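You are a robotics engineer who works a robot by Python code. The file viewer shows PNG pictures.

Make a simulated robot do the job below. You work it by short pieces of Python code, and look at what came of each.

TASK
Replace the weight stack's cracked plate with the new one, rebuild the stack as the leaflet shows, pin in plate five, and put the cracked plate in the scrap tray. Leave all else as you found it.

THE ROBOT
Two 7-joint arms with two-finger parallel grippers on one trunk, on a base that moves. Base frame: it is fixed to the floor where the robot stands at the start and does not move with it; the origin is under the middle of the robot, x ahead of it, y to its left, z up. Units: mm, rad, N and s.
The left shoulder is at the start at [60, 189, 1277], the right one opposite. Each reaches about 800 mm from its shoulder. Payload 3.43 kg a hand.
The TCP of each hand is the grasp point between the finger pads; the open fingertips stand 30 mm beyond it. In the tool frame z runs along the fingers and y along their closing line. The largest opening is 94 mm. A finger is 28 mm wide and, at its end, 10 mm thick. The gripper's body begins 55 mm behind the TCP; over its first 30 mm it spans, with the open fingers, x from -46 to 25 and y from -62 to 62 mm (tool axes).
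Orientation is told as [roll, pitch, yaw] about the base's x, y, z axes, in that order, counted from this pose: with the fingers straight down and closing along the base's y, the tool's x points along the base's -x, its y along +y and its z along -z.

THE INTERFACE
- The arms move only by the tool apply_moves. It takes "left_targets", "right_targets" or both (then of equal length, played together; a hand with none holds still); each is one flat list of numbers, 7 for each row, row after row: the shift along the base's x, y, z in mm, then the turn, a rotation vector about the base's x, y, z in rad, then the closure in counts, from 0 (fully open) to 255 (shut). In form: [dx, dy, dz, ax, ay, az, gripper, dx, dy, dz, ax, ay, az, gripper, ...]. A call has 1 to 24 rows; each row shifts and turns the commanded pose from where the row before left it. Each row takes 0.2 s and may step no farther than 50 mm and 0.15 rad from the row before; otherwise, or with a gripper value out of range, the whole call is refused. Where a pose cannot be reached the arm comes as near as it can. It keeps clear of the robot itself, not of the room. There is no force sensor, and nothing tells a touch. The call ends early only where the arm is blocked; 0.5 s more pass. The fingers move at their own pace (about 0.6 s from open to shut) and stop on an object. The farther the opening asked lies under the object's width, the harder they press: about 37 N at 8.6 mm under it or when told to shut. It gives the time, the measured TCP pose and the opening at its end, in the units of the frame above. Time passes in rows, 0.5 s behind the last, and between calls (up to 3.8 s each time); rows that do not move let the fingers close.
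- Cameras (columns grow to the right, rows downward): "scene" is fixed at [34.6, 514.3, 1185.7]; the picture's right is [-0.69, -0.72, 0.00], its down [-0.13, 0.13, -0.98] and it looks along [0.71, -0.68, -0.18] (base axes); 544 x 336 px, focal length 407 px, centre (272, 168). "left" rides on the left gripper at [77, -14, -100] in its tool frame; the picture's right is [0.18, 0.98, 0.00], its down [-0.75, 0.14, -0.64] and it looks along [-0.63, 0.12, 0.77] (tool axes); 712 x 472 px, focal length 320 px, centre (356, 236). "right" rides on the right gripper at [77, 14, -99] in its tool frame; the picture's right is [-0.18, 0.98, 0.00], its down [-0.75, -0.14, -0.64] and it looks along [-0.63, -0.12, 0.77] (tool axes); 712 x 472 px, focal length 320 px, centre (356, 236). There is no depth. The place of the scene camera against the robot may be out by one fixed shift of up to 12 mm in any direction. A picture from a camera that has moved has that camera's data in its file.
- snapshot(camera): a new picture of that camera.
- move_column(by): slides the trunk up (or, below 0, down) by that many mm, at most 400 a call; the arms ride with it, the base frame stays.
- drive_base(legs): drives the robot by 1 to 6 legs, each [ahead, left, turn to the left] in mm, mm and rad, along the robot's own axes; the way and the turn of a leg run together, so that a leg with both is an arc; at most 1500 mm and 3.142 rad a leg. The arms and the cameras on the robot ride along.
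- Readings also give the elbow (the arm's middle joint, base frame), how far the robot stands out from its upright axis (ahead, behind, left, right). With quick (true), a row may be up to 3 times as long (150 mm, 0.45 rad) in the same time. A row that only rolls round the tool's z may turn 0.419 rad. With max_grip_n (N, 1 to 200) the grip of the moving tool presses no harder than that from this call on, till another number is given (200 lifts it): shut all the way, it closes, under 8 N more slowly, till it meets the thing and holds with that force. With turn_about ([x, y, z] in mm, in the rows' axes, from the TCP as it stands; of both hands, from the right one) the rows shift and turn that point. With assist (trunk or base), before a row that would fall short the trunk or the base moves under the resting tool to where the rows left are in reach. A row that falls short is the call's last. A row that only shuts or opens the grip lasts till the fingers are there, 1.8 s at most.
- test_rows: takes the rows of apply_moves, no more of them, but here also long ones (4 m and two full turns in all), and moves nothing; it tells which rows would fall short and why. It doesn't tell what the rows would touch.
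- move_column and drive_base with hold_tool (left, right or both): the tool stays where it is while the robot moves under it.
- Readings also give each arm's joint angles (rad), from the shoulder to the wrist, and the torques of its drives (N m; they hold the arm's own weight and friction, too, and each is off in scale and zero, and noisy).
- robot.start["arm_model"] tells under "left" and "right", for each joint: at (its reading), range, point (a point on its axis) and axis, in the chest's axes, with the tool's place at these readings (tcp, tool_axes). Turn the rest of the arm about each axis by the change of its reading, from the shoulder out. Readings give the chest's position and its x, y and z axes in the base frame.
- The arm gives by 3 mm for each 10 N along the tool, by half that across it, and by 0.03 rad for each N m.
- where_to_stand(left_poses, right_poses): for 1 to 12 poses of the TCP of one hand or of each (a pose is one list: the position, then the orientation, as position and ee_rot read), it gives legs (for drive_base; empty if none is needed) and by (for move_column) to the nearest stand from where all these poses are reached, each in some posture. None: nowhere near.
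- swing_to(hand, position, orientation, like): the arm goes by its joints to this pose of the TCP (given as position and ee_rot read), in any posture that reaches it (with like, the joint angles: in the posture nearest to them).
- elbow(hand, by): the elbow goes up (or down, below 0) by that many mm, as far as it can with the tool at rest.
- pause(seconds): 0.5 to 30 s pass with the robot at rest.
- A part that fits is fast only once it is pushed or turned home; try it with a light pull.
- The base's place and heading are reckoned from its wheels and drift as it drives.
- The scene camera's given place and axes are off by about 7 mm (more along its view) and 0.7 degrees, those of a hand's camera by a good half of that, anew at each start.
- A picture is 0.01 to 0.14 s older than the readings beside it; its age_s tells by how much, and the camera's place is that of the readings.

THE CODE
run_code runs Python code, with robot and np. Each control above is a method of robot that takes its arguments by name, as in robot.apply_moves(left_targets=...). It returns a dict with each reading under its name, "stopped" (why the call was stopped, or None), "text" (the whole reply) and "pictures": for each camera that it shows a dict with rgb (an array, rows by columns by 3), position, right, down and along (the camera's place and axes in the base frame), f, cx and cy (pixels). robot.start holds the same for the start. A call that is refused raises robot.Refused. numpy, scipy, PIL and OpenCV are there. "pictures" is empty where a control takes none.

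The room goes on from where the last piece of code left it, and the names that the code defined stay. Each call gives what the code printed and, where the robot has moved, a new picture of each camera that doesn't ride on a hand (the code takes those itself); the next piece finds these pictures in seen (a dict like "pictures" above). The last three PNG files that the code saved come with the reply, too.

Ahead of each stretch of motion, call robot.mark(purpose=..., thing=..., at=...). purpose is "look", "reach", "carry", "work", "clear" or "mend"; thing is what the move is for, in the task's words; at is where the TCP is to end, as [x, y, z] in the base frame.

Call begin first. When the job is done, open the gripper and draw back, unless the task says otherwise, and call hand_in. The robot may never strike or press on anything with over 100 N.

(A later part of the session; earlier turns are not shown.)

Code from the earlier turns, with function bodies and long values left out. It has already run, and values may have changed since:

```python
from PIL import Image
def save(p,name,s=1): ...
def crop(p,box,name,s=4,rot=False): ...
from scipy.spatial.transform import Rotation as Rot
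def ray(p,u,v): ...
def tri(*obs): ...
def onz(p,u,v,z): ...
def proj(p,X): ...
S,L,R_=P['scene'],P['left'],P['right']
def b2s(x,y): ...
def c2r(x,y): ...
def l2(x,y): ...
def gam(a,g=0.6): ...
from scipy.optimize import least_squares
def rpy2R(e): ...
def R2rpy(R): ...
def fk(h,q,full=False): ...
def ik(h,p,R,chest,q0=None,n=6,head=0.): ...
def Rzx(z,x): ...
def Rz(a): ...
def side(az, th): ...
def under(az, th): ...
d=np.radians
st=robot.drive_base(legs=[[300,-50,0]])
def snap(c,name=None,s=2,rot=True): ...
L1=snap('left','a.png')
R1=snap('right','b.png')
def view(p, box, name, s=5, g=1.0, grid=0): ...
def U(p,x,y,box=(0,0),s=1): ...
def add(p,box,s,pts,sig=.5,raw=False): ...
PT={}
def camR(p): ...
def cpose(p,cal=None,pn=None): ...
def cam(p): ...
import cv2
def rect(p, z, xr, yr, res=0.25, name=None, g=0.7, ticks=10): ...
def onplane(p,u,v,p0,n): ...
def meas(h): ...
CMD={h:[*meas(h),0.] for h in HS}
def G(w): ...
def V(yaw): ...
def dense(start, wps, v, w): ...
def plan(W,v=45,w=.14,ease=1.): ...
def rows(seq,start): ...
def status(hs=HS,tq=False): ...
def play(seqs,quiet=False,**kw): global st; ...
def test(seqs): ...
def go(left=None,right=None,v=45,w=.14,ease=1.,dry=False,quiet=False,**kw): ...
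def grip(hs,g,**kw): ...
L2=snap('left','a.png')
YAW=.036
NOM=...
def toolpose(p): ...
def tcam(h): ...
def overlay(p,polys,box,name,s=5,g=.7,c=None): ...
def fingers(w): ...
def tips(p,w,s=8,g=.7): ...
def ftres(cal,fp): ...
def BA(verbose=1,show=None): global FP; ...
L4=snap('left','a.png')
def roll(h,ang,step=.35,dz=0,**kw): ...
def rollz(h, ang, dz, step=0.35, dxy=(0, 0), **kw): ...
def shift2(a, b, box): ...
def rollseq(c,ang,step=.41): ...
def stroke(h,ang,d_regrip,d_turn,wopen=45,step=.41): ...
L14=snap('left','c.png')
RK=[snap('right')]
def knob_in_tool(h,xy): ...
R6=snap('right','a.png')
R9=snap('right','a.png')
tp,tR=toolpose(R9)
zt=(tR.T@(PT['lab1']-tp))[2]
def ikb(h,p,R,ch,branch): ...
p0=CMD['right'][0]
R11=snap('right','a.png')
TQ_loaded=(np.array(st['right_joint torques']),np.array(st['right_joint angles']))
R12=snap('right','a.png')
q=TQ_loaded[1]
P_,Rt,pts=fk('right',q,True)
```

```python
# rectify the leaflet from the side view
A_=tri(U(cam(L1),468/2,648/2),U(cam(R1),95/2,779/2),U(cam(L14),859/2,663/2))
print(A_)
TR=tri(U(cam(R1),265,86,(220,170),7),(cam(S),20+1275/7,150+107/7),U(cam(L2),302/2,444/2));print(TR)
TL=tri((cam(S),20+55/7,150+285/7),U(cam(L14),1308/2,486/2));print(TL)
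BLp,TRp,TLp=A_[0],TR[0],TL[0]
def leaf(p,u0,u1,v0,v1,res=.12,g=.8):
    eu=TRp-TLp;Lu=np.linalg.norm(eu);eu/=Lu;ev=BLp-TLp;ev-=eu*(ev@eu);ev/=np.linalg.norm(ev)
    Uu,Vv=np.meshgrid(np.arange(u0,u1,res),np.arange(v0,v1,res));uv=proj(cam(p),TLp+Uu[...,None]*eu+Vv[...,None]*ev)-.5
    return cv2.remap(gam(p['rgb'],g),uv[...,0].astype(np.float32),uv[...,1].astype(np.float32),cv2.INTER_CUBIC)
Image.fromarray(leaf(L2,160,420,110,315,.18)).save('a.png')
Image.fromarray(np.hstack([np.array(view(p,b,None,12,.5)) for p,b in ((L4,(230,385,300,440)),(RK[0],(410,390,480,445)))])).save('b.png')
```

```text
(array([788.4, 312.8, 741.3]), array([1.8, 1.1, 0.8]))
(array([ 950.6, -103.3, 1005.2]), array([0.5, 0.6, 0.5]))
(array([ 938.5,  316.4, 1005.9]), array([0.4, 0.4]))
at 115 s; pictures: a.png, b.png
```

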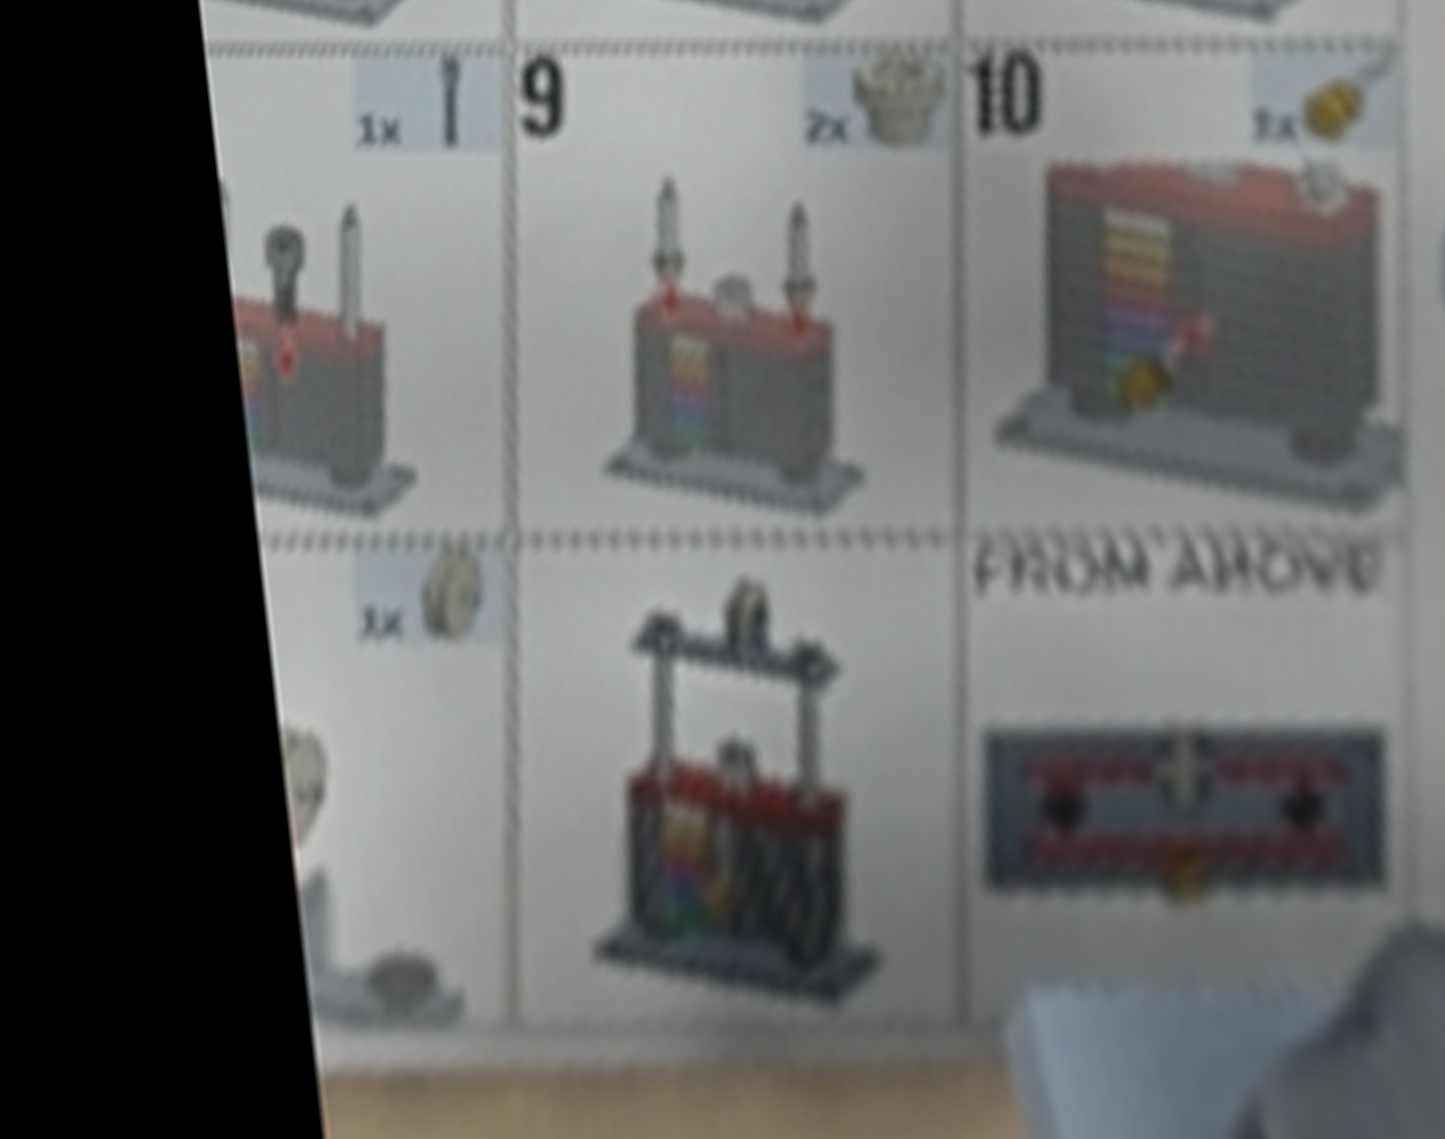

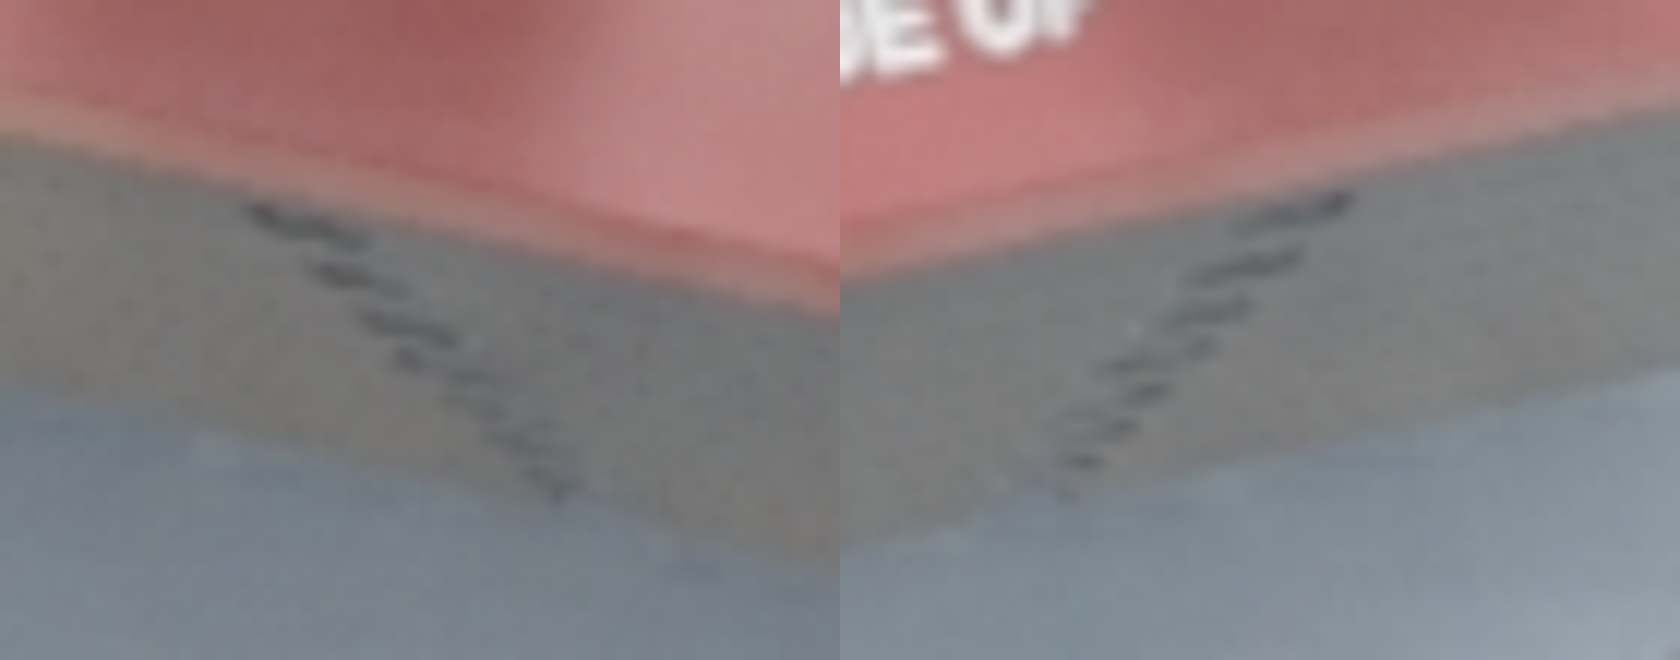

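```python
def ikq(h,p,R,ch,q0):
    e,q=ik(h,p,R,np.array(ch,float),q0=q0,n=1);return round(float(e),1),np.round(q,2).tolist()
NEG=[0,1,.5,1.3,-1.8,-1,-2.8];NAT=[0,1,.4,1.4,0,0.1,0];POS=[0,1.2,0,1.6,1.3,.7,0]
for zc in (1280,1180,1130):
    ch=(303,-48,zc);print(zc)
    for n,(h,p,R,q0) in {
     'L pile 648,300':('left',[648,347,765],side(d(-90)+YAW,d(25)),NEG),'L pile 730,190':('left',[730,237,765],side(d(-90)+YAW,d(25)),NEG),
     'L p2':('left',[718,-5,895],side(d(-90)+YAW,d(25)),NEG),'L top':('left',[718,-5,1100],side(d(-90)+YAW,d(25)),NEG),
     'L bar':('left',[720,-87,1110],V(1.6),[0,.4,.3,1.8,0,.6,2]),'L bar tab':('left',[745,160,770],V(1.6),[0,1,.6,1.2,0,.3,1.6]),
     'R pin35':('right',[655,-54,835],under(YAW,d(35)),[-.9,1.3,.6,1.3,.8,-1,-.5]),'R pin50':('right',[655,-54,835],under(YAW,d(50)),[-.9,1.3,.6,1.3,.8,-1,-.5]),
     'R pin35 out':('right',[590,-56,835],under(YAW,d(35)),[-.9,1.3,.6,1.3,.8,-1,-.5]),'R pin50 out':('right',[590,-56,835],under(YAW,d(50)),[-.9,1.3,.6,1.3,.8,-1,-.5]),
     'R hold neg55':('right',[786,-283,830],side(d(90),d(55)),NEG),'R hold pos55':('right',[786,-283,830],side(d(90),d(55)),POS),'R hold neg40':('right',[786,-283,830],side(d(90),d(40)),NEG),
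     'R stem':('right',[710,-52,950],under(YAW,d(55)),NAT),'R stem up':('right',[710,-52,1110],under(YAW,d(55)),NAT),'R stem hold':('right',[958,-269,920],under(YAW,d(55)),NAT),
     'R B':('right',[722,-368,765],side(d(90)+YAW,d(25)),NEG),'R p3':('right',[720,-99,880],side(d(90)+YAW,d(25)),NEG)}.items():
        print('  ',n,ikq(h,p,R,ch,q0))
```

```text
1280
   L pile 648,300 (35.5, [0.96, 2.29, -0.22, 0.34, -2.54, -1.61, -2.72])
   L pile 730,190 (23.3, [0.66, 2.32, -0.22, 0.34, -2.31, -1.5, -2.6])
   L p2 (0.0, [0.11, 1.18, 0.81, 1.0, -1.71, -1.15, -2.98])
   L top (0.0, [0.11, 0.6, 0.58, 1.71, -1.76, -1.17, -2.87])
   L bar (0.0, [-0.57, 0.56, 0.25, 1.63, 0.0, 0.7, 2.17])
   L bar tab (0.0, [0.05, 1.33, 0.59, 1.01, -0.0, 0.21, 1.55])
   R pin35 (0.0, [-0.96, 1.25, 0.85, 1.37, 0.78, -1.18, 0.28])
   R pin50 (0.0, [-0.84, 1.12, 0.81, 1.49, 0.63, -0.91, 0.25])
   R pin35 out (0.0, [-1.24, 1.24, 0.92, 1.39, 0.99, -1.15, 0.43])
   R pin50 out (0.0, [-1.07, 1.1, 0.9, 1.53, 0.75, -0.95, 0.42])
   R hold neg55 (0.0, [0.37, 1.49, 0.29, 0.92, -2.36, -0.86, -2.58])
   R hold pos55 (0.0, [0.37, 1.65, -0.08, 1.17, 0.81, 0.83, 0.51])
   R hold neg40 (0.0, [0.45, 1.74, 0.15, 0.7, -2.3, -1.19, -2.6])
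   R stem (0.0, [-0.66, 0.77, 0.61, 1.81, 0.58, -0.66, 0.05])
   R stem up (0.0, [-0.66, 0.43, 0.23, 2.23, 0.96, -0.42, -0.38])
   R stem hold (0.0, [0.08, 1.36, 0.04, 1.23, -0.58, -0.12, 0.48])
   R B (37.3, [0.72, 2.29, -0.22, 0.34, -2.4, -1.53, -2.64])
   R p3 (0.0, [0.13, 1.36, 0.55, 1.08, -1.8, -1.16, -2.98])
1180
   L pile 648,300 (0.0, [0.95, 1.88, 0.04, 0.57, -2.55, -1.67, -2.76])
   L pile 730,190 (0.0, [0.66, 1.73, 0.18, 0.72, -2.31, -1.46, -2.73])
   L p2 (0.0, [0.11, 0.86, 0.75, 1.39, -1.71, -1.15, -2.98])
   L top (0.0, [0.11, 0.37, 0.45, 1.85, -1.85, -1.22, -2.63])
   L bar (1.4, [-0.57, 0.61, -0.21, 1.8, 0.0, 0.94, 2.17])
   L bar tab (0.0, [0.05, 0.95, 0.66, 1.29, -0.0, 0.24, 1.55])
   R pin35 (0.0, [-0.96, 0.88, 0.88, 1.72, 0.78, -1.18, 0.29])
   R pin50 (0.0, [-0.84, 0.76, 0.79, 1.82, 0.64, -0.87, 0.22])
   R pin35 out (0.0, [-1.24, 0.86, 0.95, 1.76, 0.99, -1.16, 0.44])
   R pin50 out (0.0, [-1.07, 0.74, 0.87, 1.89, 0.76, -0.93, 0.39])
   R hold neg55 (0.0, [0.37, 1.12, 0.38, 1.18, -2.37, -0.87, -2.57])
   R hold pos55 (0.0, [0.37, 1.33, -0.06, 1.47, 0.81, 0.83, 0.52])
   R hold neg40 (0.0, [0.45, 1.29, 0.33, 1.02, -2.29, -1.15, -2.65])
   R stem (0.0, [-0.66, 0.52, 0.42, 2.09, 0.74, -0.52, -0.13])
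   R stem up (0.0, [-0.66, 0.26, -0.03, 2.31, 1.81, -0.35, -1.29])
   R stem hold (0.0, [0.08, 0.78, 0.75, 0.87, 0.45, 0.15, -0.54])
   R B (0.0, [0.71, 1.92, 0.0, 0.53, -2.41, -1.64, -2.66])
   R p3 (0.0, [0.13, 1.0, 0.6, 1.39, -1.81, -1.17, -2.97])
1130
   L pile 648,300 (0.0, [0.95, 1.58, 0.2, 0.79, -2.56, -1.6, -2.81])
   L pile 730,190 (0.0, [0.66, 1.48, 0.29, 0.91, -2.31, -1.43, -2.77])
   L p2 (0.0, [0.11, 0.76, 0.62, 1.59, -1.73, -1.15, -2.96])
   L top (0.0, [0.11, 0.27, 0.39, 1.87, -1.89, -1.26, -2.49])
   L bar (21.0, [-0.57, 0.49, -0.22, 1.84, 0.0, 0.94, 2.17])
   L bar tab (0.0, [0.05, 0.8, 0.66, 1.41, -0.0, 0.28, 1.55])
   R pin35 (0.0, [-0.96, 0.7, 0.84, 1.9, 0.79, -1.16, 0.26])
   R pin50 (0.0, [-0.84, 0.6, 0.74, 1.97, 0.68, -0.83, 0.17])
   R pin35 out (0.0, [-1.24, 0.69, 0.91, 1.95, 1.0, -1.14, 0.41])
   R pin50 out (0.0, [-1.07, 0.57, 0.81, 2.06, 0.8, -0.88, 0.34])
   R hold neg55 (0.0, [0.37, 0.98, 0.39, 1.28, -2.39, -0.9, -2.53])
   R hold pos55 (0.0, [0.37, 1.19, -0.07, 1.57, 0.78, 0.87, 0.56])
   R hold neg40 (0.0, [0.45, 1.13, 0.35, 1.14, -2.29, -1.17, -2.63])
   R stem (0.0, [-0.66, 0.44, 0.26, 2.21, 0.91, -0.44, -0.32])
   R stem up (0.0, [-0.66, -0.19, 0.56, 1.88, -0.77, 0.5, 1.25])
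   R stem hold (0.0, [0.08, 0.74, 0.55, 1.1, 0.4, 0.16, -0.49])
   R B (0.0, [0.71, 1.6, 0.18, 0.77, -2.42, -1.56, -2.73])
   R p3 (0.0, [0.13, 0.84, 0.59, 1.51, -1.82, -1.18, -2.93])
at 115 s; pictures: none, as the robot has not moved
```

```python
ex=Rz(YAW)@[1,0,0];ey=Rz(YAW)@[0,1,0];ez=np.array([0,0,1.])
C0=(PT['kL']+PT['kR'])/2;C0[2]=0;print(C0,np.arctan2(PT['kR'][0]-PT['kL'][0],PT['kL'][1]-PT['kR'][1]))
pe=tri(U(cam(L1),558,975,(330,260),6),U(cam(R1),950,795,(60,255),5),(cam(S),180+483/6,115+884/6),U(cam(L2),612,977,(260,160),5));print('pin end',pe,Rz(-YAW)@(pe[0]-C0))
def pinR(ph): return Rz(YAW)@Rzx([np.cos(ph),np.sin(ph),0],[-np.sin(ph),np.cos(ph),0])
PH=PT['ph'].copy();print(PH)
for ph in (25,32):
    R=pinR(d(ph));g0=C0-ex*50+[0,0,827];tcp=g0-18*R[:,2]
    Rh=Rot.from_rotvec(ey*np.pi/2).as_matrix()@R
    W=[dict(p=CMD['right'][0]+[0,0,50]),dict(p=[640,-220,880],R=Rot.from_rotvec(ey*.8).as_matrix()@R),dict(p=tcp-45*R[:,2],R=R),dict(p=tcp),dict(p=tcp-65*ex),dict(p=[680,-230,900],R=Rot.from_rotvec(ey*.9).as_matrix()@R),dict(p=PH+[0,0,85]-18*Rh[:,2],R=Rh),dict(p=PH+[0,0,22]-18*Rh[:,2])]
    s=go(right=W,dry=True)
    q=np.array(st['right_joint angles'])
    for k in s['right'][::3]:
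        e,q=ik('right',k[0],k[1],np.array(st['chest position']),q0=q,n=1);print(k[0],round(e,1),np.round(q,2).tolist(),fk('right',q,True)[2][3]+st['chest position'])
```

```text
[718.1 -52.1   0. ] 0.031939953182325766
pin end (array([663.7, -53.7, 829.5]), array([1.1, 1. , 0.9, 1.8])) [-54.4   0.4 829.5]
[ 785.9 -274.4  800.1]
30 rows: right hand would fall short: row 7, 8, 9, 10, 11, 12, 13, 14, 15, 16, 17, 18 (row 7: joint 3, 6 at its end (1 is at the shoulder); short by 22.0 mm and 0.14 rad; another posture of the arm reaches the last pose; with assist the robot looks for a place from which the rows are in reach)
[ 724.  -321.   794.3] 0.0 [0.23, 1.21, 0.63, 1.15, -0.0, 0.16, 1.31] [ 648.2 -303.4 1260.6]
[ 693.6 -284.4  843.7] 0.0 [0.28, 1.03, 0.63, 1.62, -0.61, -0.42, 1.78] [ 642.7 -319.  1311.3]
[ 654.6 -237.5  870.1] 0.0 [0.4, 1.0, 0.85, 1.71, -0.72, -0.99, 1.57] [ 617.7 -345.4 1285.8]
[ 631.  -176.1  863.1] 0.0 [0.27, 1.26, 1.02, 1.5, -0.69, -1.56, 1.38] [ 602.8 -303.8 1197.5]
[ 616.7 -105.9  836. ] 0.0 [-0.48, 1.62, 1.1, 0.96, 0.01, -1.99, 1.63] [ 532.5 -148.2 1110.9]
[609.4 -63.6 827. ] 0.0 [-0.9, 1.76, 1.01, 0.79, 0.46, -1.95, 1.76] [ 475.7  -94.9 1087.9]
[ 622.1 -126.8  854.5] 0.0 [-0.2, 1.37, 1.18, 1.2, -0.29, -1.85, 1.54] [ 573.6 -194.6 1158. ]
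[ 664.3 -201.9  887.6] 0.0 [0.32, 0.97, 1.02, 1.6, -0.74, -1.21, 1.57] [ 611.7 -320.4 1272.9]
[ 720.5 -249.9  900.5] 0.0 [0.34, 0.93, 0.61, 1.67, -1.15, -0.62, 2.22] [ 633.5 -333.7 1342.7]
[ 785.1 -281.5  901.4] 44.4 [0.31, 1.36, -0.22, 1.86, -1.74, -0.45, 2.98] [ 661.9 -334.1 1345.5]
30 rows: right hand would fall short: row 7, 8, 9, 10, 11, 12, 13, 14, 15, 16, 17, 18 (row 7: joint 3, 6 at its end (1 is at the shoulder); short by 11.0 mm and 0.07 rad; another posture of the arm reaches the last pose; with assist the robot looks for a place from which the rows are in reach)
[ 724.  -321.   794.9] 0.0 [0.23, 1.2, 0.63, 1.15, -0.0, 0.16, 1.31] [ 648.2 -303.4 1261.2]
[ 694.8 -285.9  842.8] 0.0 [0.31, 0.57, 1.64, 0.67, 1.27, 0.28, -0.08] [ 546.7 -295.5 1289.7]
[ 657.9 -241.5  867.8] 0.0 [0.46, 0.55, 1.64, 0.99, 1.98, 0.74, -1.09] [ 535.7 -322.1 1293.2]
[ 633.6 -185.1  865.9] 48.2 [0.4, 0.68, 1.64, 0.97, 2.04, 0.94, -1.34] [ 540.5 -312.5 1268.5]
[ 621.1 -117.3  838.4] 125.9 [0.02, 0.91, 1.64, 0.67, 2.32, 0.94, -1.45] [ 548.5 -241.5 1225.2]
[620.  -65.2 827. ] 138.0 [-0.43, 1.34, 1.64, 0.05, 2.84, 0.94, -1.5] [ 496.1 -176.5 1152.3]
[ 620.4 -123.8  852.6] 104.8 [0.07, 0.76, 1.64, 0.87, 2.3, 0.94, -1.41] [ 554.1 -250.1 1253.9]
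[ 662.7 -199.2  886.3] 15.4 [0.39, 0.59, 1.64, 1.01, 2.05, 0.94, -1.21] [ 541.6 -309.9 1286.1]
[ 718.9 -249.7  900.1] 0.0 [0.41, 0.69, 1.17, 1.15, 1.55, 0.68, -0.5] [ 587.1 -333.4 1322.1]
[ 784.5 -283.1  900.3] 0.0 [0.35, 1.08, 0.64, 0.93, 0.71, 0.86, 0.61] [ 637.1 -337.2 1295.6]
at 115 s; pictures: scene
```

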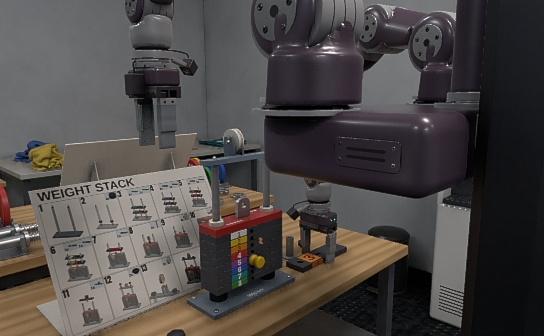

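```python
def chest(): return np.array(st['chest position'],float)
def qnow(h): return np.array(st[h+'_joint angles'],float)
def IK(h,p,R,q0,ch=None):
    e,q=ik(h,p,R,chest() if ch is None else ch,q0=q0,n=1)
    if e>1: print('IK miss',round(e,1),np.round(q,2).tolist())
    return q
def jwps(h,A,qa,B,qb,n=10,g=None,lift=(0,0,0),ch=None,**kw):
    # waypoints from pose A to pose B whose orientation follows the joint-space line; position follows the straight line plus a bulge
    ch=chest() if ch is None else ch
    Ra=fk(h,qa)[1];Rb=fk(h,qb)[1];ea=Rot.from_matrix(A[1]@Ra.T).as_rotvec();eb=Rot.from_matrix(B[1]@Rb.T).as_rotvec();out=[]
    for s in np.arange(1,n+1)/n:
        p=np.array(A[0])*(1-s)+np.array(B[0])*s+np.array(lift)*4*s*(1-s);q=qa+(qb-qa)*s
        # keep the wrist angles, move the arm's first four joints to put the tool on the line
        r=least_squares(lambda x:np.r_[fk(h,np.r_[x,q[4:]])[0]+ch-p,20*(x-q[:4])],q[:4]);q=np.r_[r.x,q[4:]]
        R=Rot.from_rotvec(ea*(1-s)+eb*s).as_matrix()@fk(h,q)[1]
        if s>.999: R=B[1]
        out.append(dict(p=p,R=R,g=g,**kw))
    return out
def Rx(a): return Rot.from_euler('x',a).as_matrix()
def pinR(ph,ps): return Rz(YAW)@Rx(ps)@under(0,ph)
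YAW=.033;ex=Rz(YAW)@[1,0,0];ey=Rz(YAW)@[0,1,0]
for ph,ps in ((25,0),(28,30),(50,0)):
    R=pinR(d(ph),d(ps));g0=C0-ex*50+[0,0,829.5];tcp=g0-18*R[:,2]
    A=(CMD['right'][0]+[0,0,60],CMD['right'][1]);qa=IK('right',*A,qnow('right'))
    B=(tcp-50*R[:,2],R);qb=IK('right',*B,[-.9,1.3,.6,1.3,.6,-1.3,.5])
    Cc=(tcp-65*ex,R);qc=IK('right',*Cc,qb)
    Rh=side(d(75),d(90-ph));D_=(PH+[0,0,85]-18*Rh[:,2],Rh);qd=IK('right',*D_,POS)
    print(ph,ps,[np.round(q,2).tolist() for q in (qa,qb,qc,qd)])
    W=[dict(p=A[0])]+jwps('right',A,qa,B,qb,lift=(-40,0,20))+[dict(p=tcp),dict(p=Cc[0])]
    go(right=W,dry=True)
    go(right=W+jwps('right',Cc,qc,D_,qd,lift=(-40,-40,20)),dry=True)
```

```text
25 0 [[0.23, 1.06, 0.65, 1.26, -0.0, 0.17, 1.31], [-1.25, 1.35, 0.75, 1.51, 1.07, -1.33, 0.45], [-1.36, 1.44, 0.73, 1.44, 1.16, -1.29, 0.47], [0.31, 1.28, -0.02, 1.62, 1.02, 0.52, 0.56]]
20 rows: right hand would fall short: row 13, 14, 15, 16, 17, 20 (row 13: the arm would meet the robot's body; short by 3.0 mm and 0.035 rad; the last pose is in reach with the trunk moved by -400.0 mm; with assist the robot looks for a place from which the rows are in reach)
38 rows: right hand would fall short: row 9, 10, 11, 12, 13, 14, 15 (row 9: the arm would meet the robot's body; short by 22.0 mm and 0.209 rad; another posture of the arm reaches the last pose; with assist the robot looks for a place from which the rows are in reach)
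28 30 [[0.23, 1.06, 0.65, 1.26, -0.0, 0.17, 1.31], [-1.04, 1.35, 0.93, 1.46, 0.67, -1.61, 0.97], [-1.22, 1.43, 0.9, 1.39, 0.82, -1.53, 1.03], [0.34, 1.3, -0.02, 1.6, 1.06, 0.57, 0.51]]
18 rows: right hand would fall short: row 15, 17, 18 (row 15: the arm would meet the robot's body; short by 17.0 mm and 0.122 rad; the last pose is in reach with the trunk moved by -750.0 mm; with assist the robot looks for a place from which the rows are in reach)
36 rows: right hand would fall short: row 10, 12, 13, 14, 15 (row 10: the arm would meet the robot's body; short by 13.0 mm and 0.105 rad; another posture of the arm reaches the last pose; with assist the robot looks for a place from which the rows are in reach)
IK miss 3.8 [0.49, 1.56, -0.21, 1.53, 1.15, 0.94, 0.32]
50 0 [[0.23, 1.06, 0.65, 1.26, -0.0, 0.17, 1.31], [-0.94, 1.03, 0.68, 1.81, 0.66, -0.97, 0.36], [-1.07, 1.17, 0.71, 1.71, 0.72, -0.99, 0.46], [0.49, 1.56, -0.21, 1.53, 1.15, 0.94, 0.32]]
18 rows: right hand would fall short: row 18 (row 18: the arm would meet the robot's body; short by 19.0 mm and 0.0 rad; the last pose is in reach with the trunk moved by -350.0 mm; with assist the robot looks for a place from which the rows are in reach)
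37 rows: right hand would fall short: row 11, 12 (row 11: the arm would meet the robot's body; short by 10.0 mm and 0.0 rad; another posture of the arm reaches the last pose; with assist the robot looks for a place from which the rows are in reach)
at 115 s; pictures: scene
```

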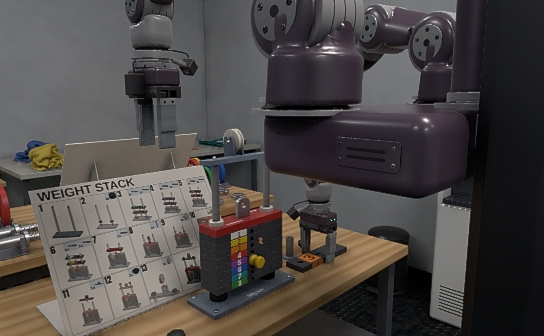

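```python
def tshort(seqs):
    N=len(next(iter(seqs.values())));idx=np.unique(np.linspace(0,N-1,min(N,24)).round().astype(int))
    return robot.test_rows(**{h+'_targets':rows([seqs[h][i] for i in idx],CMD[h]) for h in seqs})['text']
for ph,ps in ((35,30),(35,55),(42,30),(42,50),(42,65),(50,30),(50,50)):
    R=pinR(d(ph),d(ps));g0=C0-ex*50+[0,0,829.5];tcp=g0-18*R[:,2]
    A=(CMD['right'][0]+[0,0,60],CMD['right'][1]);qa=IK('right',*A,qnow('right'))
    B=(tcp-40*R[:,2],R);qb=IK('right',*B,[-.7,1.3,.6,1.3,.3,-1.3,1])
    Cc=(tcp-62*ex,R);qc=IK('right',*Cc,qb)
    Rh=side(d(80),d(90-ph));D_=(PH+[0,0,85]-18*Rh[:,2],Rh);qd=IK('right',*D_,POS)
    print(ph,ps,[np.round(q,2).tolist() for q in (qb,qc,qd)])
    W=[dict(p=A[0])]+jwps('right',A,qa,B,qb,lift=(-10,0,20))+[dict(p=tcp),dict(p=Cc[0])]
    print('   ',tshort(plan({'right':W}))[:170])
```

```text
35 30 [[-0.83, 1.3, 0.88, 1.57, 0.4, -1.61, 0.87], [-1.06, 1.38, 0.88, 1.5, 0.59, -1.55, 0.99], [0.39, 1.36, -0.03, 1.5, 1.0, 0.73, 0.46]]
    right hand would fall short: row 17 (row 17: the arm would meet the robot's body; short by 18.0 mm and 0.0 rad; the last pose is in reach with the trunk moved by -350.0 m
35 55 [[-0.51, 1.47, 0.93, 1.38, -0.04, -1.87, 1.03], [-0.84, 1.53, 0.94, 1.32, 0.28, -1.86, 1.23], [0.39, 1.36, -0.03, 1.5, 1.0, 0.73, 0.46]]
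    right hand would fall short: row 17 (row 17: the arm would meet the robot's body; short by 9.0 mm and 0.0 rad; no clear posture reaches the last pose from here; it does w
42 30 [[-0.67, 1.22, 0.87, 1.66, 0.17, -1.55, 0.78], [-0.9, 1.32, 0.88, 1.58, 0.36, -1.54, 0.92], [0.43, 1.42, -0.03, 1.43, 1.02, 0.86, 0.41]]
    every row is in reach
42 50 [[-0.36, 1.36, 0.93, 1.48, -0.26, -1.73, 0.85], [-0.65, 1.44, 0.94, 1.42, 0.01, -1.79, 1.02], [0.43, 1.42, -0.03, 1.43, 1.02, 0.86, 0.41]]
    every row is in reach
42 65 [[-0.15, 1.51, 0.9, 1.33, -0.55, -1.79, 0.92], [-0.46, 1.58, 0.92, 1.29, -0.26, -1.91, 1.08], [0.43, 1.42, -0.03, 1.43, 1.02, 0.86, 0.41]]
    every row is in reach
IK miss 10.6 [0.47, 1.56, -0.22, 1.5, 1.08, 0.94, 0.34]
50 30 [[-0.51, 1.14, 0.84, 1.73, -0.05, -1.41, 0.7], [-0.73, 1.25, 0.87, 1.65, 0.12, -1.47, 0.83], [0.47, 1.56, -0.22, 1.5, 1.08, 0.94, 0.34]]
    every row is in reach
IK miss 10.6 [0.47, 1.56, -0.22, 1.5, 1.08, 0.94, 0.34]
50 50 [[-0.17, 1.29, 0.89, 1.55, -0.52, -1.55, 0.76], [-0.42, 1.39, 0.92, 1.49, -0.31, -1.68, 0.86], [0.47, 1.56, -0.22, 1.5, 1.08, 0.94, 0.34]]
    every row is in reach
at 115 s; pictures: scene
```

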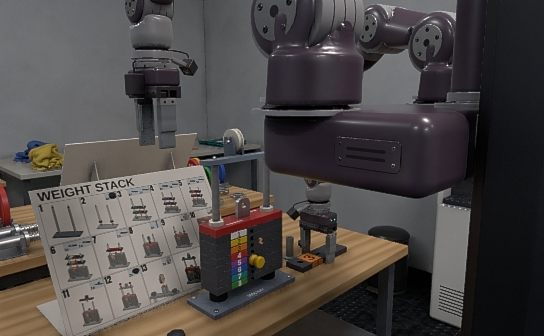

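```python
def boxpts(x,y,z,st_=7):
    g=[np.linspace(a,b,max(2,int(np.ceil((b-a)/st_))+1)) for a,b in (x,y,z)];P_=np.stack(np.meshgrid(*g,indexing='ij'),-1)
    m=np.ones(P_.shape[:3],bool);m[1:-1,1:-1,1:-1]=False;return P_[m]
def cylpts(r,z0,z1):
    a=np.arange(0,6.28,.25);return np.array([[r*np.cos(t),r*np.sin(t),z] for z in np.arange(z0,z1+.1,10) for t in a])
def handpts(h,w):
    s=-1 if h=='left' else 1;o={}
    o['finger']=np.vstack([boxpts((-14,14),sorted((k*w/2,k*(w/2+10))),(0,30),4) for k in (1,-1)]+[boxpts((-15,15),sorted((k*w/2,k*(w/2+16))),(-55,2)) for k in (1,-1)])
    o['body']=np.vstack([boxpts((-25,25),(-60,60),(-115,-55)),boxpts((-46,-25),(-18,18),(-102,-56)),cylpts(38,-160,-115),cylpts(46,-250,-165)])
    Rm=NOM[h][1];o['camera']=NOM[h][0]+boxpts((-17,17),(-17,17),(-30,3))@Rm.T
    return o
OB={}
def obox(n,c,size,R=None): OB[n]=('b',np.array(c,float),np.array(size,float)/2,Rz(YAW) if R is None else R)
def ocyl(n,c,r,z0,z1): OB[n]=('c',np.array(c[:2],float),r,(z0,z1))
def sdist(o,P_):
    if o[0]=='b':
        q=np.abs((P_-o[1])@o[3])-o[2]
    else:
        q=np.stack([np.linalg.norm(P_[:,:2]-o[1],axis=1)-o[2],np.abs(P_[:,2]-np.mean(o[3]))-(o[3][1]-o[3][0])/2],1)
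    return np.linalg.norm(np.maximum(q,0),axis=1)+np.minimum(q.max(1),0)
def SP(x,y,z): return C0+ex*x+ey*y+ez*z
TZ=739.
obox('table',[870,-45,TZ-15],(575,1095,30));obox('base',SP(0,0,745),(100,246,11));obox('plates',SP(0,0,(776+920)/2),(58,200,144))
ocyl('rodL',SP(0,75,0),8,750,1070);ocyl('rodR',SP(0,-75,0),8,750,1070);ocyl('bushL',SP(0,75,0),16,919,928);ocyl('bushR',SP(0,-75,0),16,919,928)
obox('bar',SP(0,0,1054.5),(36,200,10));obox('pulley',SP(24,0,1090),(54,40,64));obox('stem',SP(0,0,943),(10,35,47));obox('pin',SP(-42,0,829.5),(27,24,24))
ocyl('pinholder',PH,11,TZ,801);ocyl('pinfoot',PH,20,TZ,743);obox('fork',[885,-272,765],(40,32,52));obox('stemholder',[966,-269,768],(24,36,58));obox('holderplate',[923,-270,741],(135,60,4))
ocyl('knobL',[654,166],18,TZ,757);ocyl('knobR',[816,-362],18,TZ,757);obox('new',[722.5,-321,747.5],(58,200,16))
eu=TRp-TLp;eu/=np.linalg.norm(eu);ev=BLp-TLp;ev-=eu*(ev@eu);Lv=np.linalg.norm(ev);ev/=Lv
obox('leaflet',(TLp+TRp)/2+ev*Lv/2,(422,Lv,4),np.stack([eu,ev,np.cross(eu,ev)],1));obox('leaffoot',[895,105,741],(205,422,3))
def clear(seqs,skip=(),held=None,arm=True,w=None,lim=25,ch=None,q0=None):
    for h,sq in seqs.items():
        best={};c=CMD[h];q=qnow(h) if q0 is None else np.array(q0,float);chh=chest() if ch is None else np.array(ch,float);mx=0;qs=[]
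        for i,k in enumerate(sq):
            rv=Rot.from_matrix(k[1]@c[1].T).as_rotvec();n=int(max(1,np.ceil(np.linalg.norm(k[0]-c[0])/8),np.ceil(np.linalg.norm(rv)/.05)))
            ww=w if w is not None else max(94*(1-k[2]/255),st[h+'_grip_width'] if k[2]>250 else 0);hp=handpts(h,ww)
            if held is not None: hp['held']=held
            def upd(part,on,dv):
                if on in skip or (part,on) in skip: return
                if dv<best.get((part,on),(lim,))[0]: best[(part,on)]=(round(float(dv),1),i+1)
            for s in np.arange(1,n+1)/n:
                p=c[0]+(k[0]-c[0])*s;R=Rot.from_rotvec(rv*s).as_matrix()@c[1]
                for part,P_ in hp.items():
                    Pw=p+P_@R.T
                    for on,o in OB.items(): upd(part,on,sdist(o,Pw).min())
            if arm:
                e,q=ik(h,k[0],k[1],chh,q0=q,n=1);mx=max(mx,e);pts=fk(h,q,True)[2]+chh;qs.append(q)
                for a,b,r in ((pts[5],pts[4],45),(pts[4],pts[3],55),(pts[3],pts[2],60)):
                    Pw=a+np.linspace(0,1,12)[:,None]*(b-a)
                    for on,o in OB.items(): upd('arm',on,sdist(o,Pw).min()-r)
            c=k
        print(h,len(sq),'rows; near:',{'%s/%s'%k:v for k,v in sorted(best.items(),key=lambda t:t[1])},'ik %.1f'%mx,np.round(q,2).tolist())
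RP=pinR(d(55),d(45));PG=SP(-50.5,.3,829.5);tcpP=PG-20*RP[:,2]
A=(CMD['right'][0]+[0,0,55],CMD['right'][1]);qa=IK('right',*A,qnow('right'))
B=(tcpP-38*RP[:,2],RP);qb=IK('right',*B,[-.3,1.3,.8,1.5,-.3,-1.3,.8])
Cc=(tcpP-62*ex,RP);qc=IK('right',*Cc,qb)
for az in (20,35,50):
    Rh=side(d(az),d(35));D_=(PH+[0,0,90]-20*Rh[:,2],Rh);qd=IK('right',*D_,[.3,1.2,.6,1.4,-.9,-.9,2.2]);print(az,np.round(qd,2).tolist())
print([np.round(q,2).tolist() for q in (qa,qb,qc)])
W=[dict(p=A[0],v=28,r=20)]+jwps('right',A,qa,B,qb,lift=(-45,-10,20),g=G(46))
s=plan({'right':W+[dict(p=tcpP),dict(p=Cc[0])]});clear(s,skip=('pin',));print(tshort(s))
```

```text
20 [0.38, 1.1, 0.62, 1.63, -0.65, -1.13, 2.98]
35 [0.48, 1.32, 0.19, 1.78, -1.01, -1.04, 2.98]
IK miss 14.3 [0.52, 1.53, -0.22, 1.9, -1.28, -0.98, 2.98]
50 [0.52, 1.53, -0.22, 1.9, -1.28, -0.98, 2.98]
[[0.23, 1.08, 0.65, 1.25, -0.0, 0.17, 1.31], [-0.17, 1.2, 0.87, 1.62, -0.53, -1.41, 0.72], [-0.38, 1.3, 0.91, 1.56, -0.36, -1.54, 0.79]]
right 17 rows; near: {'finger/new': (6.5, 1), 'finger/plates': (7.2, 15), 'finger/table': (10.9, 1), 'finger/pinfoot': (16.1, 1), 'finger/pinholder': (20.1, 1)} ik 0.0 [-0.38, 1.12, 1.22, 1.32, -0.36, -1.44, 0.83]
every row is in reach
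at 115 s; pictures: scene
```

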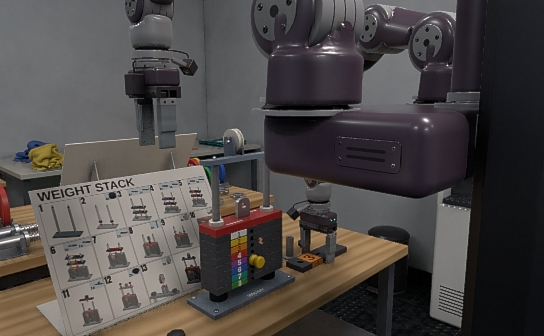

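```python
PHI=d(42);RP=pinR(PHI,d(42));tcpP=PG-19*RP[:,2]
B=(tcpP-36*RP[:,2],RP);qb=IK('right',*B,[-.3,1.3,.8,1.5,-.3,-1.3,.8])
Cc=(tcpP-62*ex,RP);qc=IK('right',*Cc,qb)
for az in (50,65,80,95):
    Rh=side(d(az),np.pi/2-PHI)
    for hh in (90,25):
        D_=(PH+[0,0,hh]-19*Rh[:,2],Rh);qd=IK('right',*D_,POS);print(az,hh,np.round(qd,2).tolist())
print([np.round(q,2).tolist() for q in (qa,qb,qc)])
W=[dict(p=A[0],v=28,r=20)]+jwps('right',A,qa,B,qb,lift=(-30,-10,20),g=G(46))
s=plan({'right':W+[dict(p=tcpP),dict(p=Cc[0])]});clear(s,skip=('pin',));t=tshort(s);print(t)
if t.startswith('every'):
    robot.mark(purpose="reach",thing="pin",at=tcpP.tolist())
    go(right=W)
    R13=snap('right','a.png');S11=snap('scene');view(S11,(200,180,340,310),'b.png',8,.7)
```

```text
50 90 [0.44, 1.25, 0.14, 1.71, 1.78, 0.72, 0.07]
50 25 [0.44, 1.45, 0.13, 1.53, 1.79, 0.72, 0.05]
65 90 [0.45, 1.32, 0.04, 1.6, 1.36, 0.75, 0.27]
65 25 [0.45, 1.53, 0.02, 1.41, 1.37, 0.75, 0.26]
80 90 [0.44, 1.4, -0.03, 1.45, 1.02, 0.86, 0.42]
80 25 [0.44, 1.62, -0.05, 1.24, 1.01, 0.87, 0.42]
IK miss 10.1 [0.4, 1.52, -0.22, 1.42, 0.8, 0.94, 0.44]
95 90 [0.4, 1.52, -0.22, 1.42, 0.8, 0.94, 0.44]
IK miss 11.4 [0.4, 1.72, -0.22, 1.21, 0.8, 0.94, 0.45]
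95 25 [0.4, 1.72, -0.22, 1.21, 0.8, 0.94, 0.45]
[[0.23, 1.08, 0.65, 1.25, -0.0, 0.17, 1.31], [-0.49, 1.28, 0.94, 1.54, -0.08, -1.66, 0.83], [-0.76, 1.37, 0.96, 1.47, 0.16, -1.7, 1.0]]
right 17 rows; near: {'finger/plates': (6.3, 15), 'finger/new': (6.5, 1), 'finger/table': (10.6, 1), 'finger/pinfoot': (16.0, 1), 'finger/pinholder': (20.1, 1)} ik 0.0 [-0.76, 1.18, 1.3, 1.19, 0.16, -1.57, 0.98]
right hand would fall short: row 17 (row 17: the arm would meet the robot's body; short by 10.0 mm and 0.0 rad; the last pose is in reach with the trunk moved by -750.0 mm; with assist the robot looks for a place from which the rows are in reach)
at 115 s; pictures: scene
```

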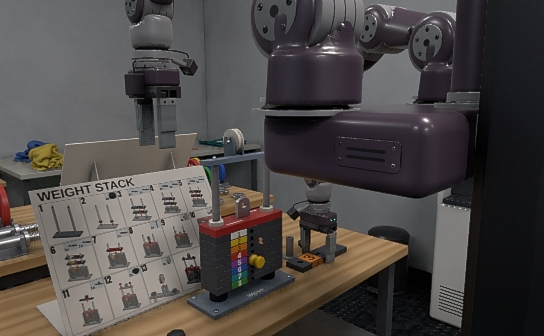

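```python
PHI=d(50);RP=pinR(PHI,d(45));tcpP=PG-20*RP[:,2]
B=(tcpP-36*RP[:,2],RP);qb=IK('right',*B,[-.3,1.3,.8,1.5,-.3,-1.3,.8])
Cc=(tcpP-64*ex,RP);qc=IK('right',*Cc,qb)
for az in (40,50,60):
    Rh=side(d(az),np.pi/2-PHI)
    for hh in (90,25):
        D_=(PH+[0,0,hh]-20*Rh[:,2],Rh);qd=IK('right',*D_,POS);print(az,hh,np.round(qd,2).tolist())
print([np.round(q,2).tolist() for q in (qa,qb,qc)])
W=[dict(p=A[0],v=28,r=20)]+jwps('right',A,qa,B,qb,lift=(-30,-10,20),g=G(46))
s=plan({'right':W+[dict(p=tcpP),dict(p=Cc[0])]});clear(s,skip=('pin',));t=tshort(s);print(t)
Rh=side(d(55),np.pi/2-PHI);D_=(PH+[0,0,90]-20*Rh[:,2],Rh);qd=IK('right',*D_,POS)
s=plan({'right':W+[dict(p=tcpP),dict(p=Cc[0])]+jwps('right',Cc,qc,D_,qd,lift=(-20,-40,25))+[dict(p=D_[0]-[0,0,65])]});clear(s,skip=('pin',));print(tshort(s))
```

```text
40 90 [0.47, 1.26, 0.21, 1.75, 2.03, 0.9, -0.09]
40 25 [0.47, 1.48, 0.19, 1.55, 2.03, 0.9, -0.09]
50 90 [0.5, 1.31, 0.14, 1.67, 1.76, 0.87, 0.02]
50 25 [0.5, 1.53, 0.12, 1.48, 1.75, 0.87, 0.03]
60 90 [0.51, 1.36, 0.07, 1.59, 1.49, 0.88, 0.16]
60 25 [0.51, 1.58, 0.05, 1.39, 1.48, 0.88, 0.17]
[[0.23, 1.08, 0.65, 1.25, -0.0, 0.17, 1.31], [-0.26, 1.24, 0.9, 1.59, -0.4, -1.53, 0.74], [-0.5, 1.34, 0.94, 1.53, -0.19, -1.65, 0.86]]
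right 17 rows; near: {'finger/plates': (5.7, 15), 'finger/new': (6.5, 1), 'finger/table': (10.8, 1), 'finger/pinfoot': (16.0, 1), 'finger/pinholder': (20.1, 1)} ik 0.0 [-0.5, 1.15, 1.28, 1.26, -0.19, -1.53, 0.88]
every row is in reach
right 40 rows; near: {'camera/rodR': (6.4, 30), 'finger/new': (6.5, 1), 'finger/table': (11.0, 1), 'finger/plates': (11.8, 15), 'finger/pinholder': (13.9, 40), 'camera/bar': (15.1, 30), 'finger/pinfoot': (16.1, 1), 'body/bar': (20.7, 27), 'body/plates': (23.7, 26)} ik 0.0 [0.5, 1.4, 0.41, 1.21, 1.58, 0.87, 0.16]
every row is in reach
at 115 s; pictures: scene
```

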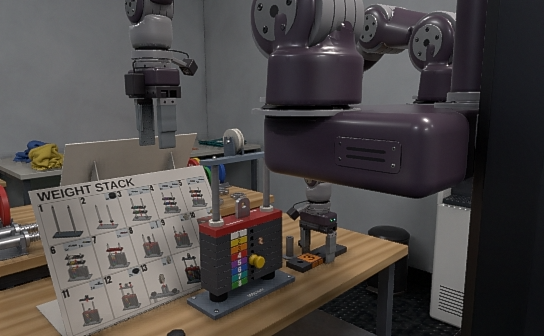

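```python
robot.mark(purpose="reach",thing="pin",at=tcpP.tolist())
go(right=W)
R13=snap('right','a.png');S11=snap('scene');view(S11,(200,180,340,310),'b.png',8,.7)
```

```text
right p [631.  -85.  860.1] err [-1.6 -0.   0.3] rerr [-0.002, -0.006, -0.001] w 46.2 q [-0.26, 1.04, 1.24, 1.32, -0.4, -1.42, 0.78] tq [-0.25, -9.62, -1.96, 1.14, -0.29, -1.04, 0.01]
clock 119.3 chest [302.6, -46.1, 1278.9]
at 119 s; pictures: scene, a.png, b.png
```

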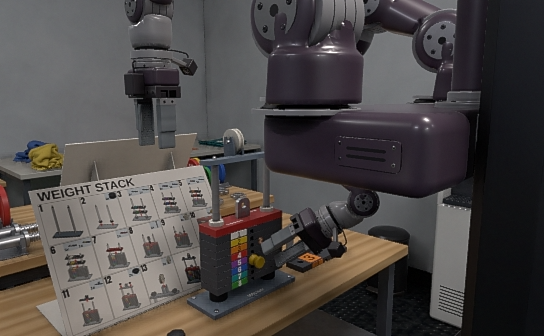

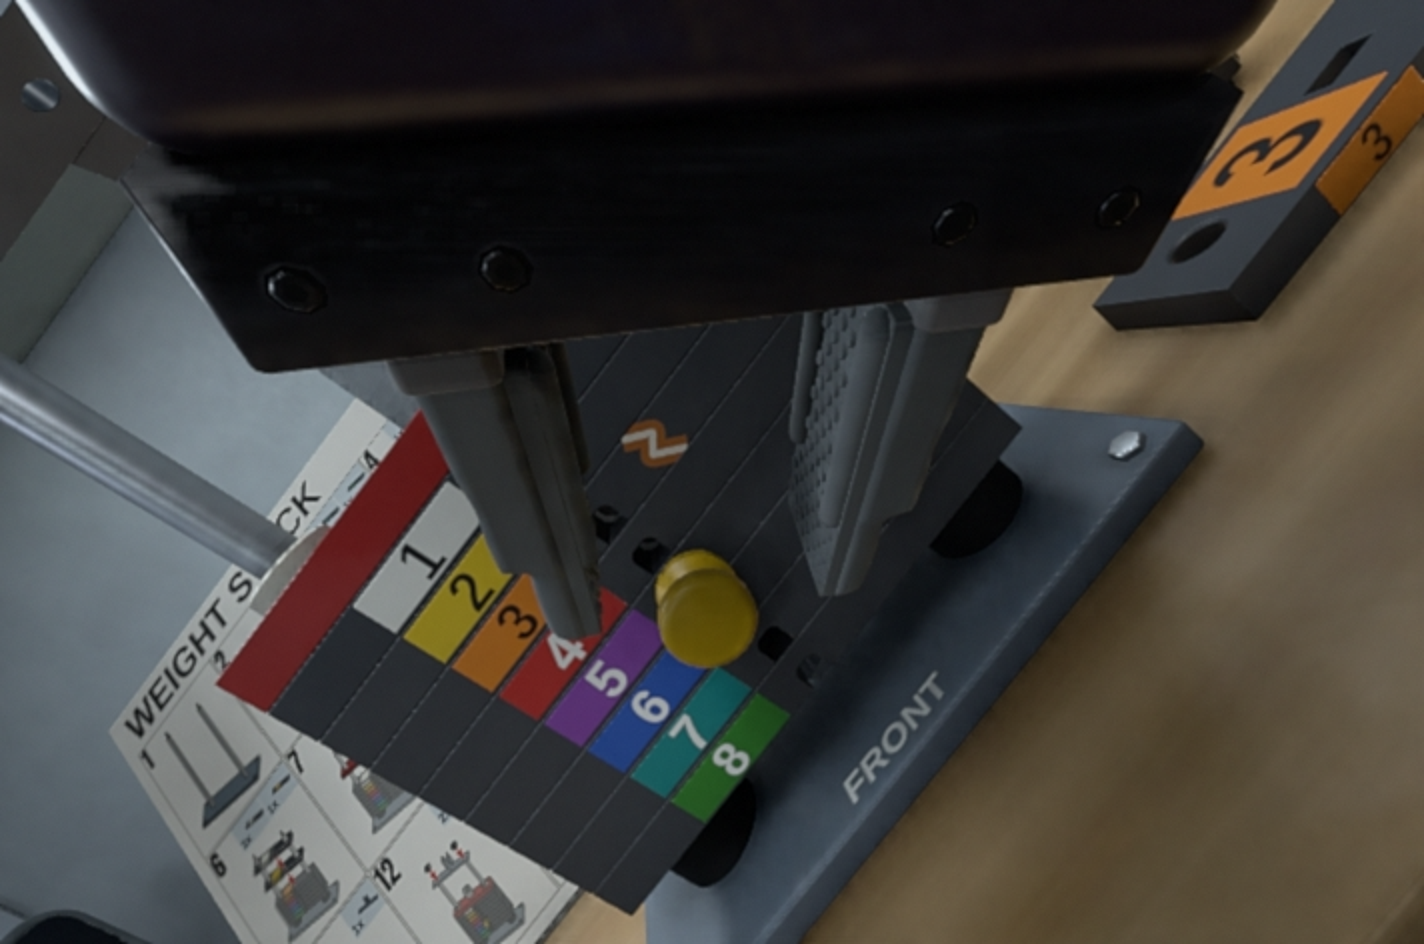

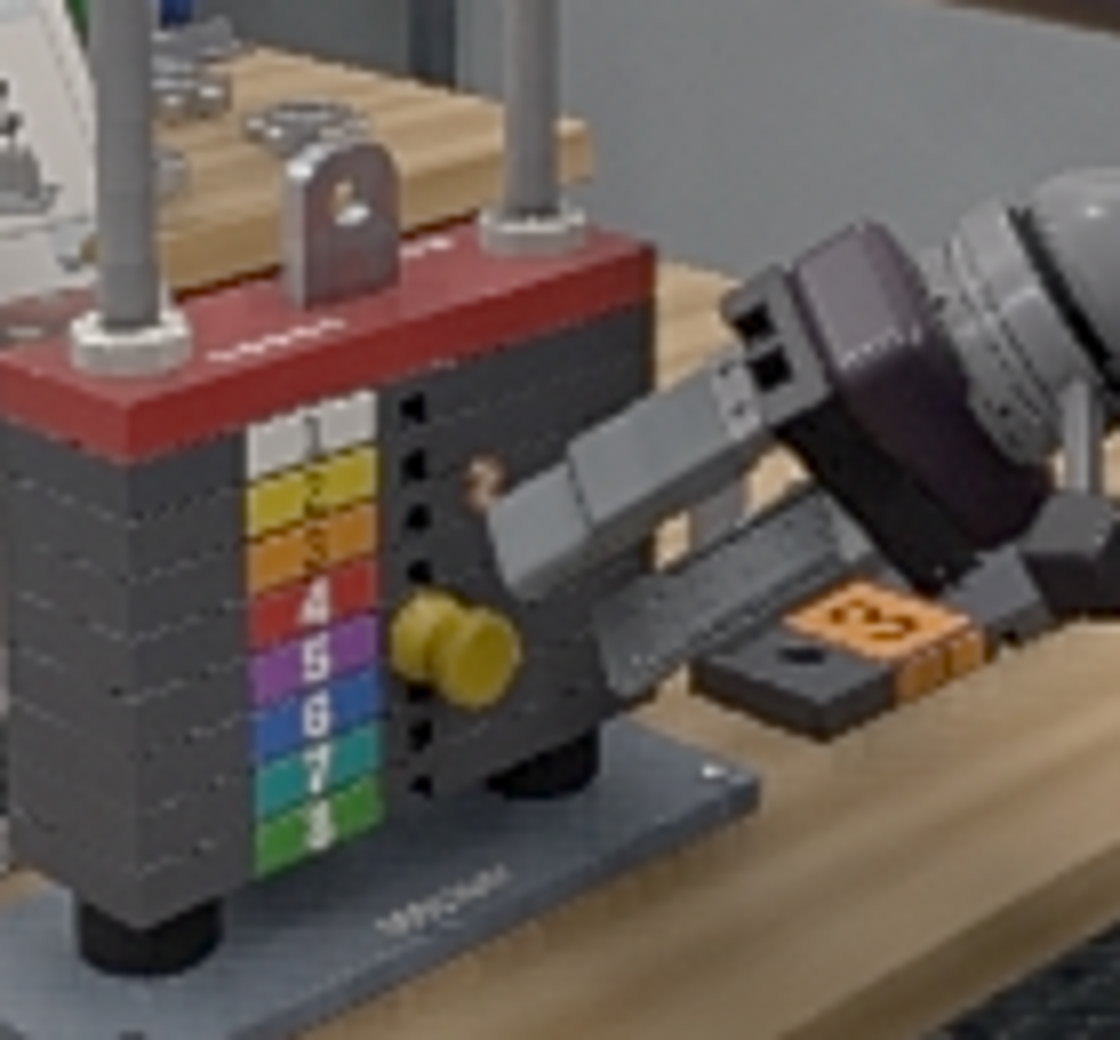

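```python
add(R13,(0,0),2,{'redFL':(216,685),'botFL':(633,914),'botFR':(1022,428),'sFR':(1127,444)},.6)
BA(show=['redFL','redFR','botFL','botFR','sFR','kL','kR','bushL','bushR'])
C0=(PT['kL']+PT['kR'])/2;C0[2]=0
def plane_view(p,o,eu,ev,ur,vr,res=.15,g=.6,ticks=10,name=None,c=None):
    # picture on the plane o+u*eu+v*ev ; u to the right, v up
    us=np.arange(ur[0],ur[1],res)+res/2;vs=np.arange(vr[1],vr[0],-res)-res/2
    Uu,Vv=np.meshgrid(us,vs);uv=proj(c or cam(p),np.array(o)+Uu[...,None]*eu+Vv[...,None]*ev)-.5
    im=cv2.remap(gam(p['rgb'],g),uv[...,0].astype(np.float32),uv[...,1].astype(np.float32),cv2.INTER_CUBIC)
    if ticks:
        for v in np.arange(np.ceil(vr[0]/ticks)*ticks,vr[1],ticks):
            y=int((vr[1]-v)/res);cv2.putText(im,'%d'%v,(2,y+4),0,.4,(0,255,0))
            for u in np.arange(np.ceil(ur[0]/ticks)*ticks,ur[1],ticks): cv2.circle(im,(int((u-ur[0])/res),y),1,(0,255,0),-1)
        for u in np.arange(np.ceil(ur[0]/ticks)*ticks,ur[1],ticks): cv2.putText(im,'%d'%u,(int((u-ur[0])/res)-10,12),0,.4,(0,255,0))
    if name: Image.fromarray(im).save(name)
    return im
def toS(p): return Rz(-YAW)@(np.array(p)-C0)
for n in ('redFL','redFR','redBL','redBR','botFL','botFR','bushL','bushR','barFL','barBR','barFR','barBL'): print(n,toS(PT[n]))
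plane_view(R13,SP(-28.8,0,0),-ey,ez,(-110,110),(765,930),.15,.5,name='a.png')
plane_view(R13,SP(-54.5,0,0),-ey,ez,(-30,30),(805,860),.08,.6,ticks=5,name='b.png')
print(toolpose(R13)[0],CMD['right'][0])
```

```text
0 left rms 0.28 [] [0.0464, -0.5718, -0.2881, -0.0002, 0.0008, -0.0001]
1 right rms 0.34 [] [0.9303, 0.4729, 0.2027, -0.0007, 0.0007, 0.0005]
2 scene rms 0.39 [('n2', [-1.4, -0.2])] 0
4 right rms 0.30 [] [-0.3403, -0.0538, 0.1837, 0.0002, -0.0009, -0.0]
3 left rms 0.58 [('redFL', [0.2, -1.5]), ('lab2', [-0.0, -1.5])] [0.3924, 0.0121, -0.0559, 0.0, 0.0002, -0.0002]
5 left rms 0.42 [('barFL', [1.2, -0.2])] [0.0058, 0.841, -0.2724, 0.0003, -0.0002, 0.001]
8 left rms 0.36 [] [-0.6798, 0.2577, 0.6835, -0.0002, -0.0014, 0.0007]
24 left rms 0.15 [] [-0.0241, 0.7252, 0.2157, -0.0004, -0.0001, 0.0003]
28 right rms 0.28 [] [0.5346, -1.2385, 0.1203, 0.0001, -0.0003, 0.0005]
36 right rms 0.32 [] [0.6278, 0.0023, 1.4016, 0.0002, 0.0004, -0.0001]
31 right rms 0.42 [] [-0.0166, 0.0382, 0.0634, 0.0002, -0.0001, 0.0004]
39 right rms 0.27 [] [-1.0795, 0.337, -0.8488, -0.0001, 0.0005, -0.0011]
43 right rms 0.13 [] [-0.2255, 0.7388, 0.1191, -0.0005, -0.0004, 0.0003]
left [-1.5119, -1.2117, 4.8372, 0.007, -0.0083, -0.0027]
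right [-1.2045, -1.5078, 1.7108, 0.0008, -0.0046, 0.0004]
scene [-0.3665, -3.3211, 1.742, 0.0066, 0.0006, 0.0056]
stand [-4.5662, 1.4286, -0.0012]
finger [13.6, 29.54, 0.86] [-1.2 -0.   1.6 -0.1 -0.5  0.5 -0.3  3.5 -0.2 -0.8  0.2  0.7  0.2 -1.2 -0.  -1.4  0.5  0.9  0.4 -0.6  1.6  0.3  0.1 -0.9 -1.4  0.8 -1.4 -1.1  1.   0.7  0.1
 -0.7  1.7]
botFL [687.1  46.7 777.4] [0.5 0.5 0.9]
botFR [ 694.1 -151.6  777.1] [0.7 0.5 0.9]
bushL [716.9  23.3 927.7] [0.5 0.4 1. ]
bushR [ 722.  -126.6  927. ] [0.4 0.4 1. ]
kL [ 715.7   22.9 1077.4] [0.4 0.4 0.8]
kR [ 720.4 -126.9 1077.1] [0.4 0.4 0.8]
redFL [686.6  47.  920.2] [0.5 0.5 0.8]
redFR [ 693.5 -152.2  919.6] [0.5 0.5 1. ]
sFR [ 682.4 -165.3  754. ] [0.5 0.5 0.9]
redFL [-28.1 100.  920.2]
redFR [-27.8 -99.3 919.6]
redBL [ 29.3  99.8 919.5]
redBR [ 29.  -99.3 920.6]
botFL [-27.6  99.7 777.4]
botFR [-27.2 -98.8 777.1]
bushL [  1.3  75.3 927.7]
bushR [  1.5 -74.7 927. ]
barFL [ -17.4   99.9 1060.2]
barBR [  18.4  -99.7 1058.9]
barFR [ -17.   -99.5 1060. ]
barBL [  18.5   99.4 1058.7]
[630.8 -84.3 860. ] [632.6 -85.  859.8]
at 119 s; pictures: a.png, b.png
```

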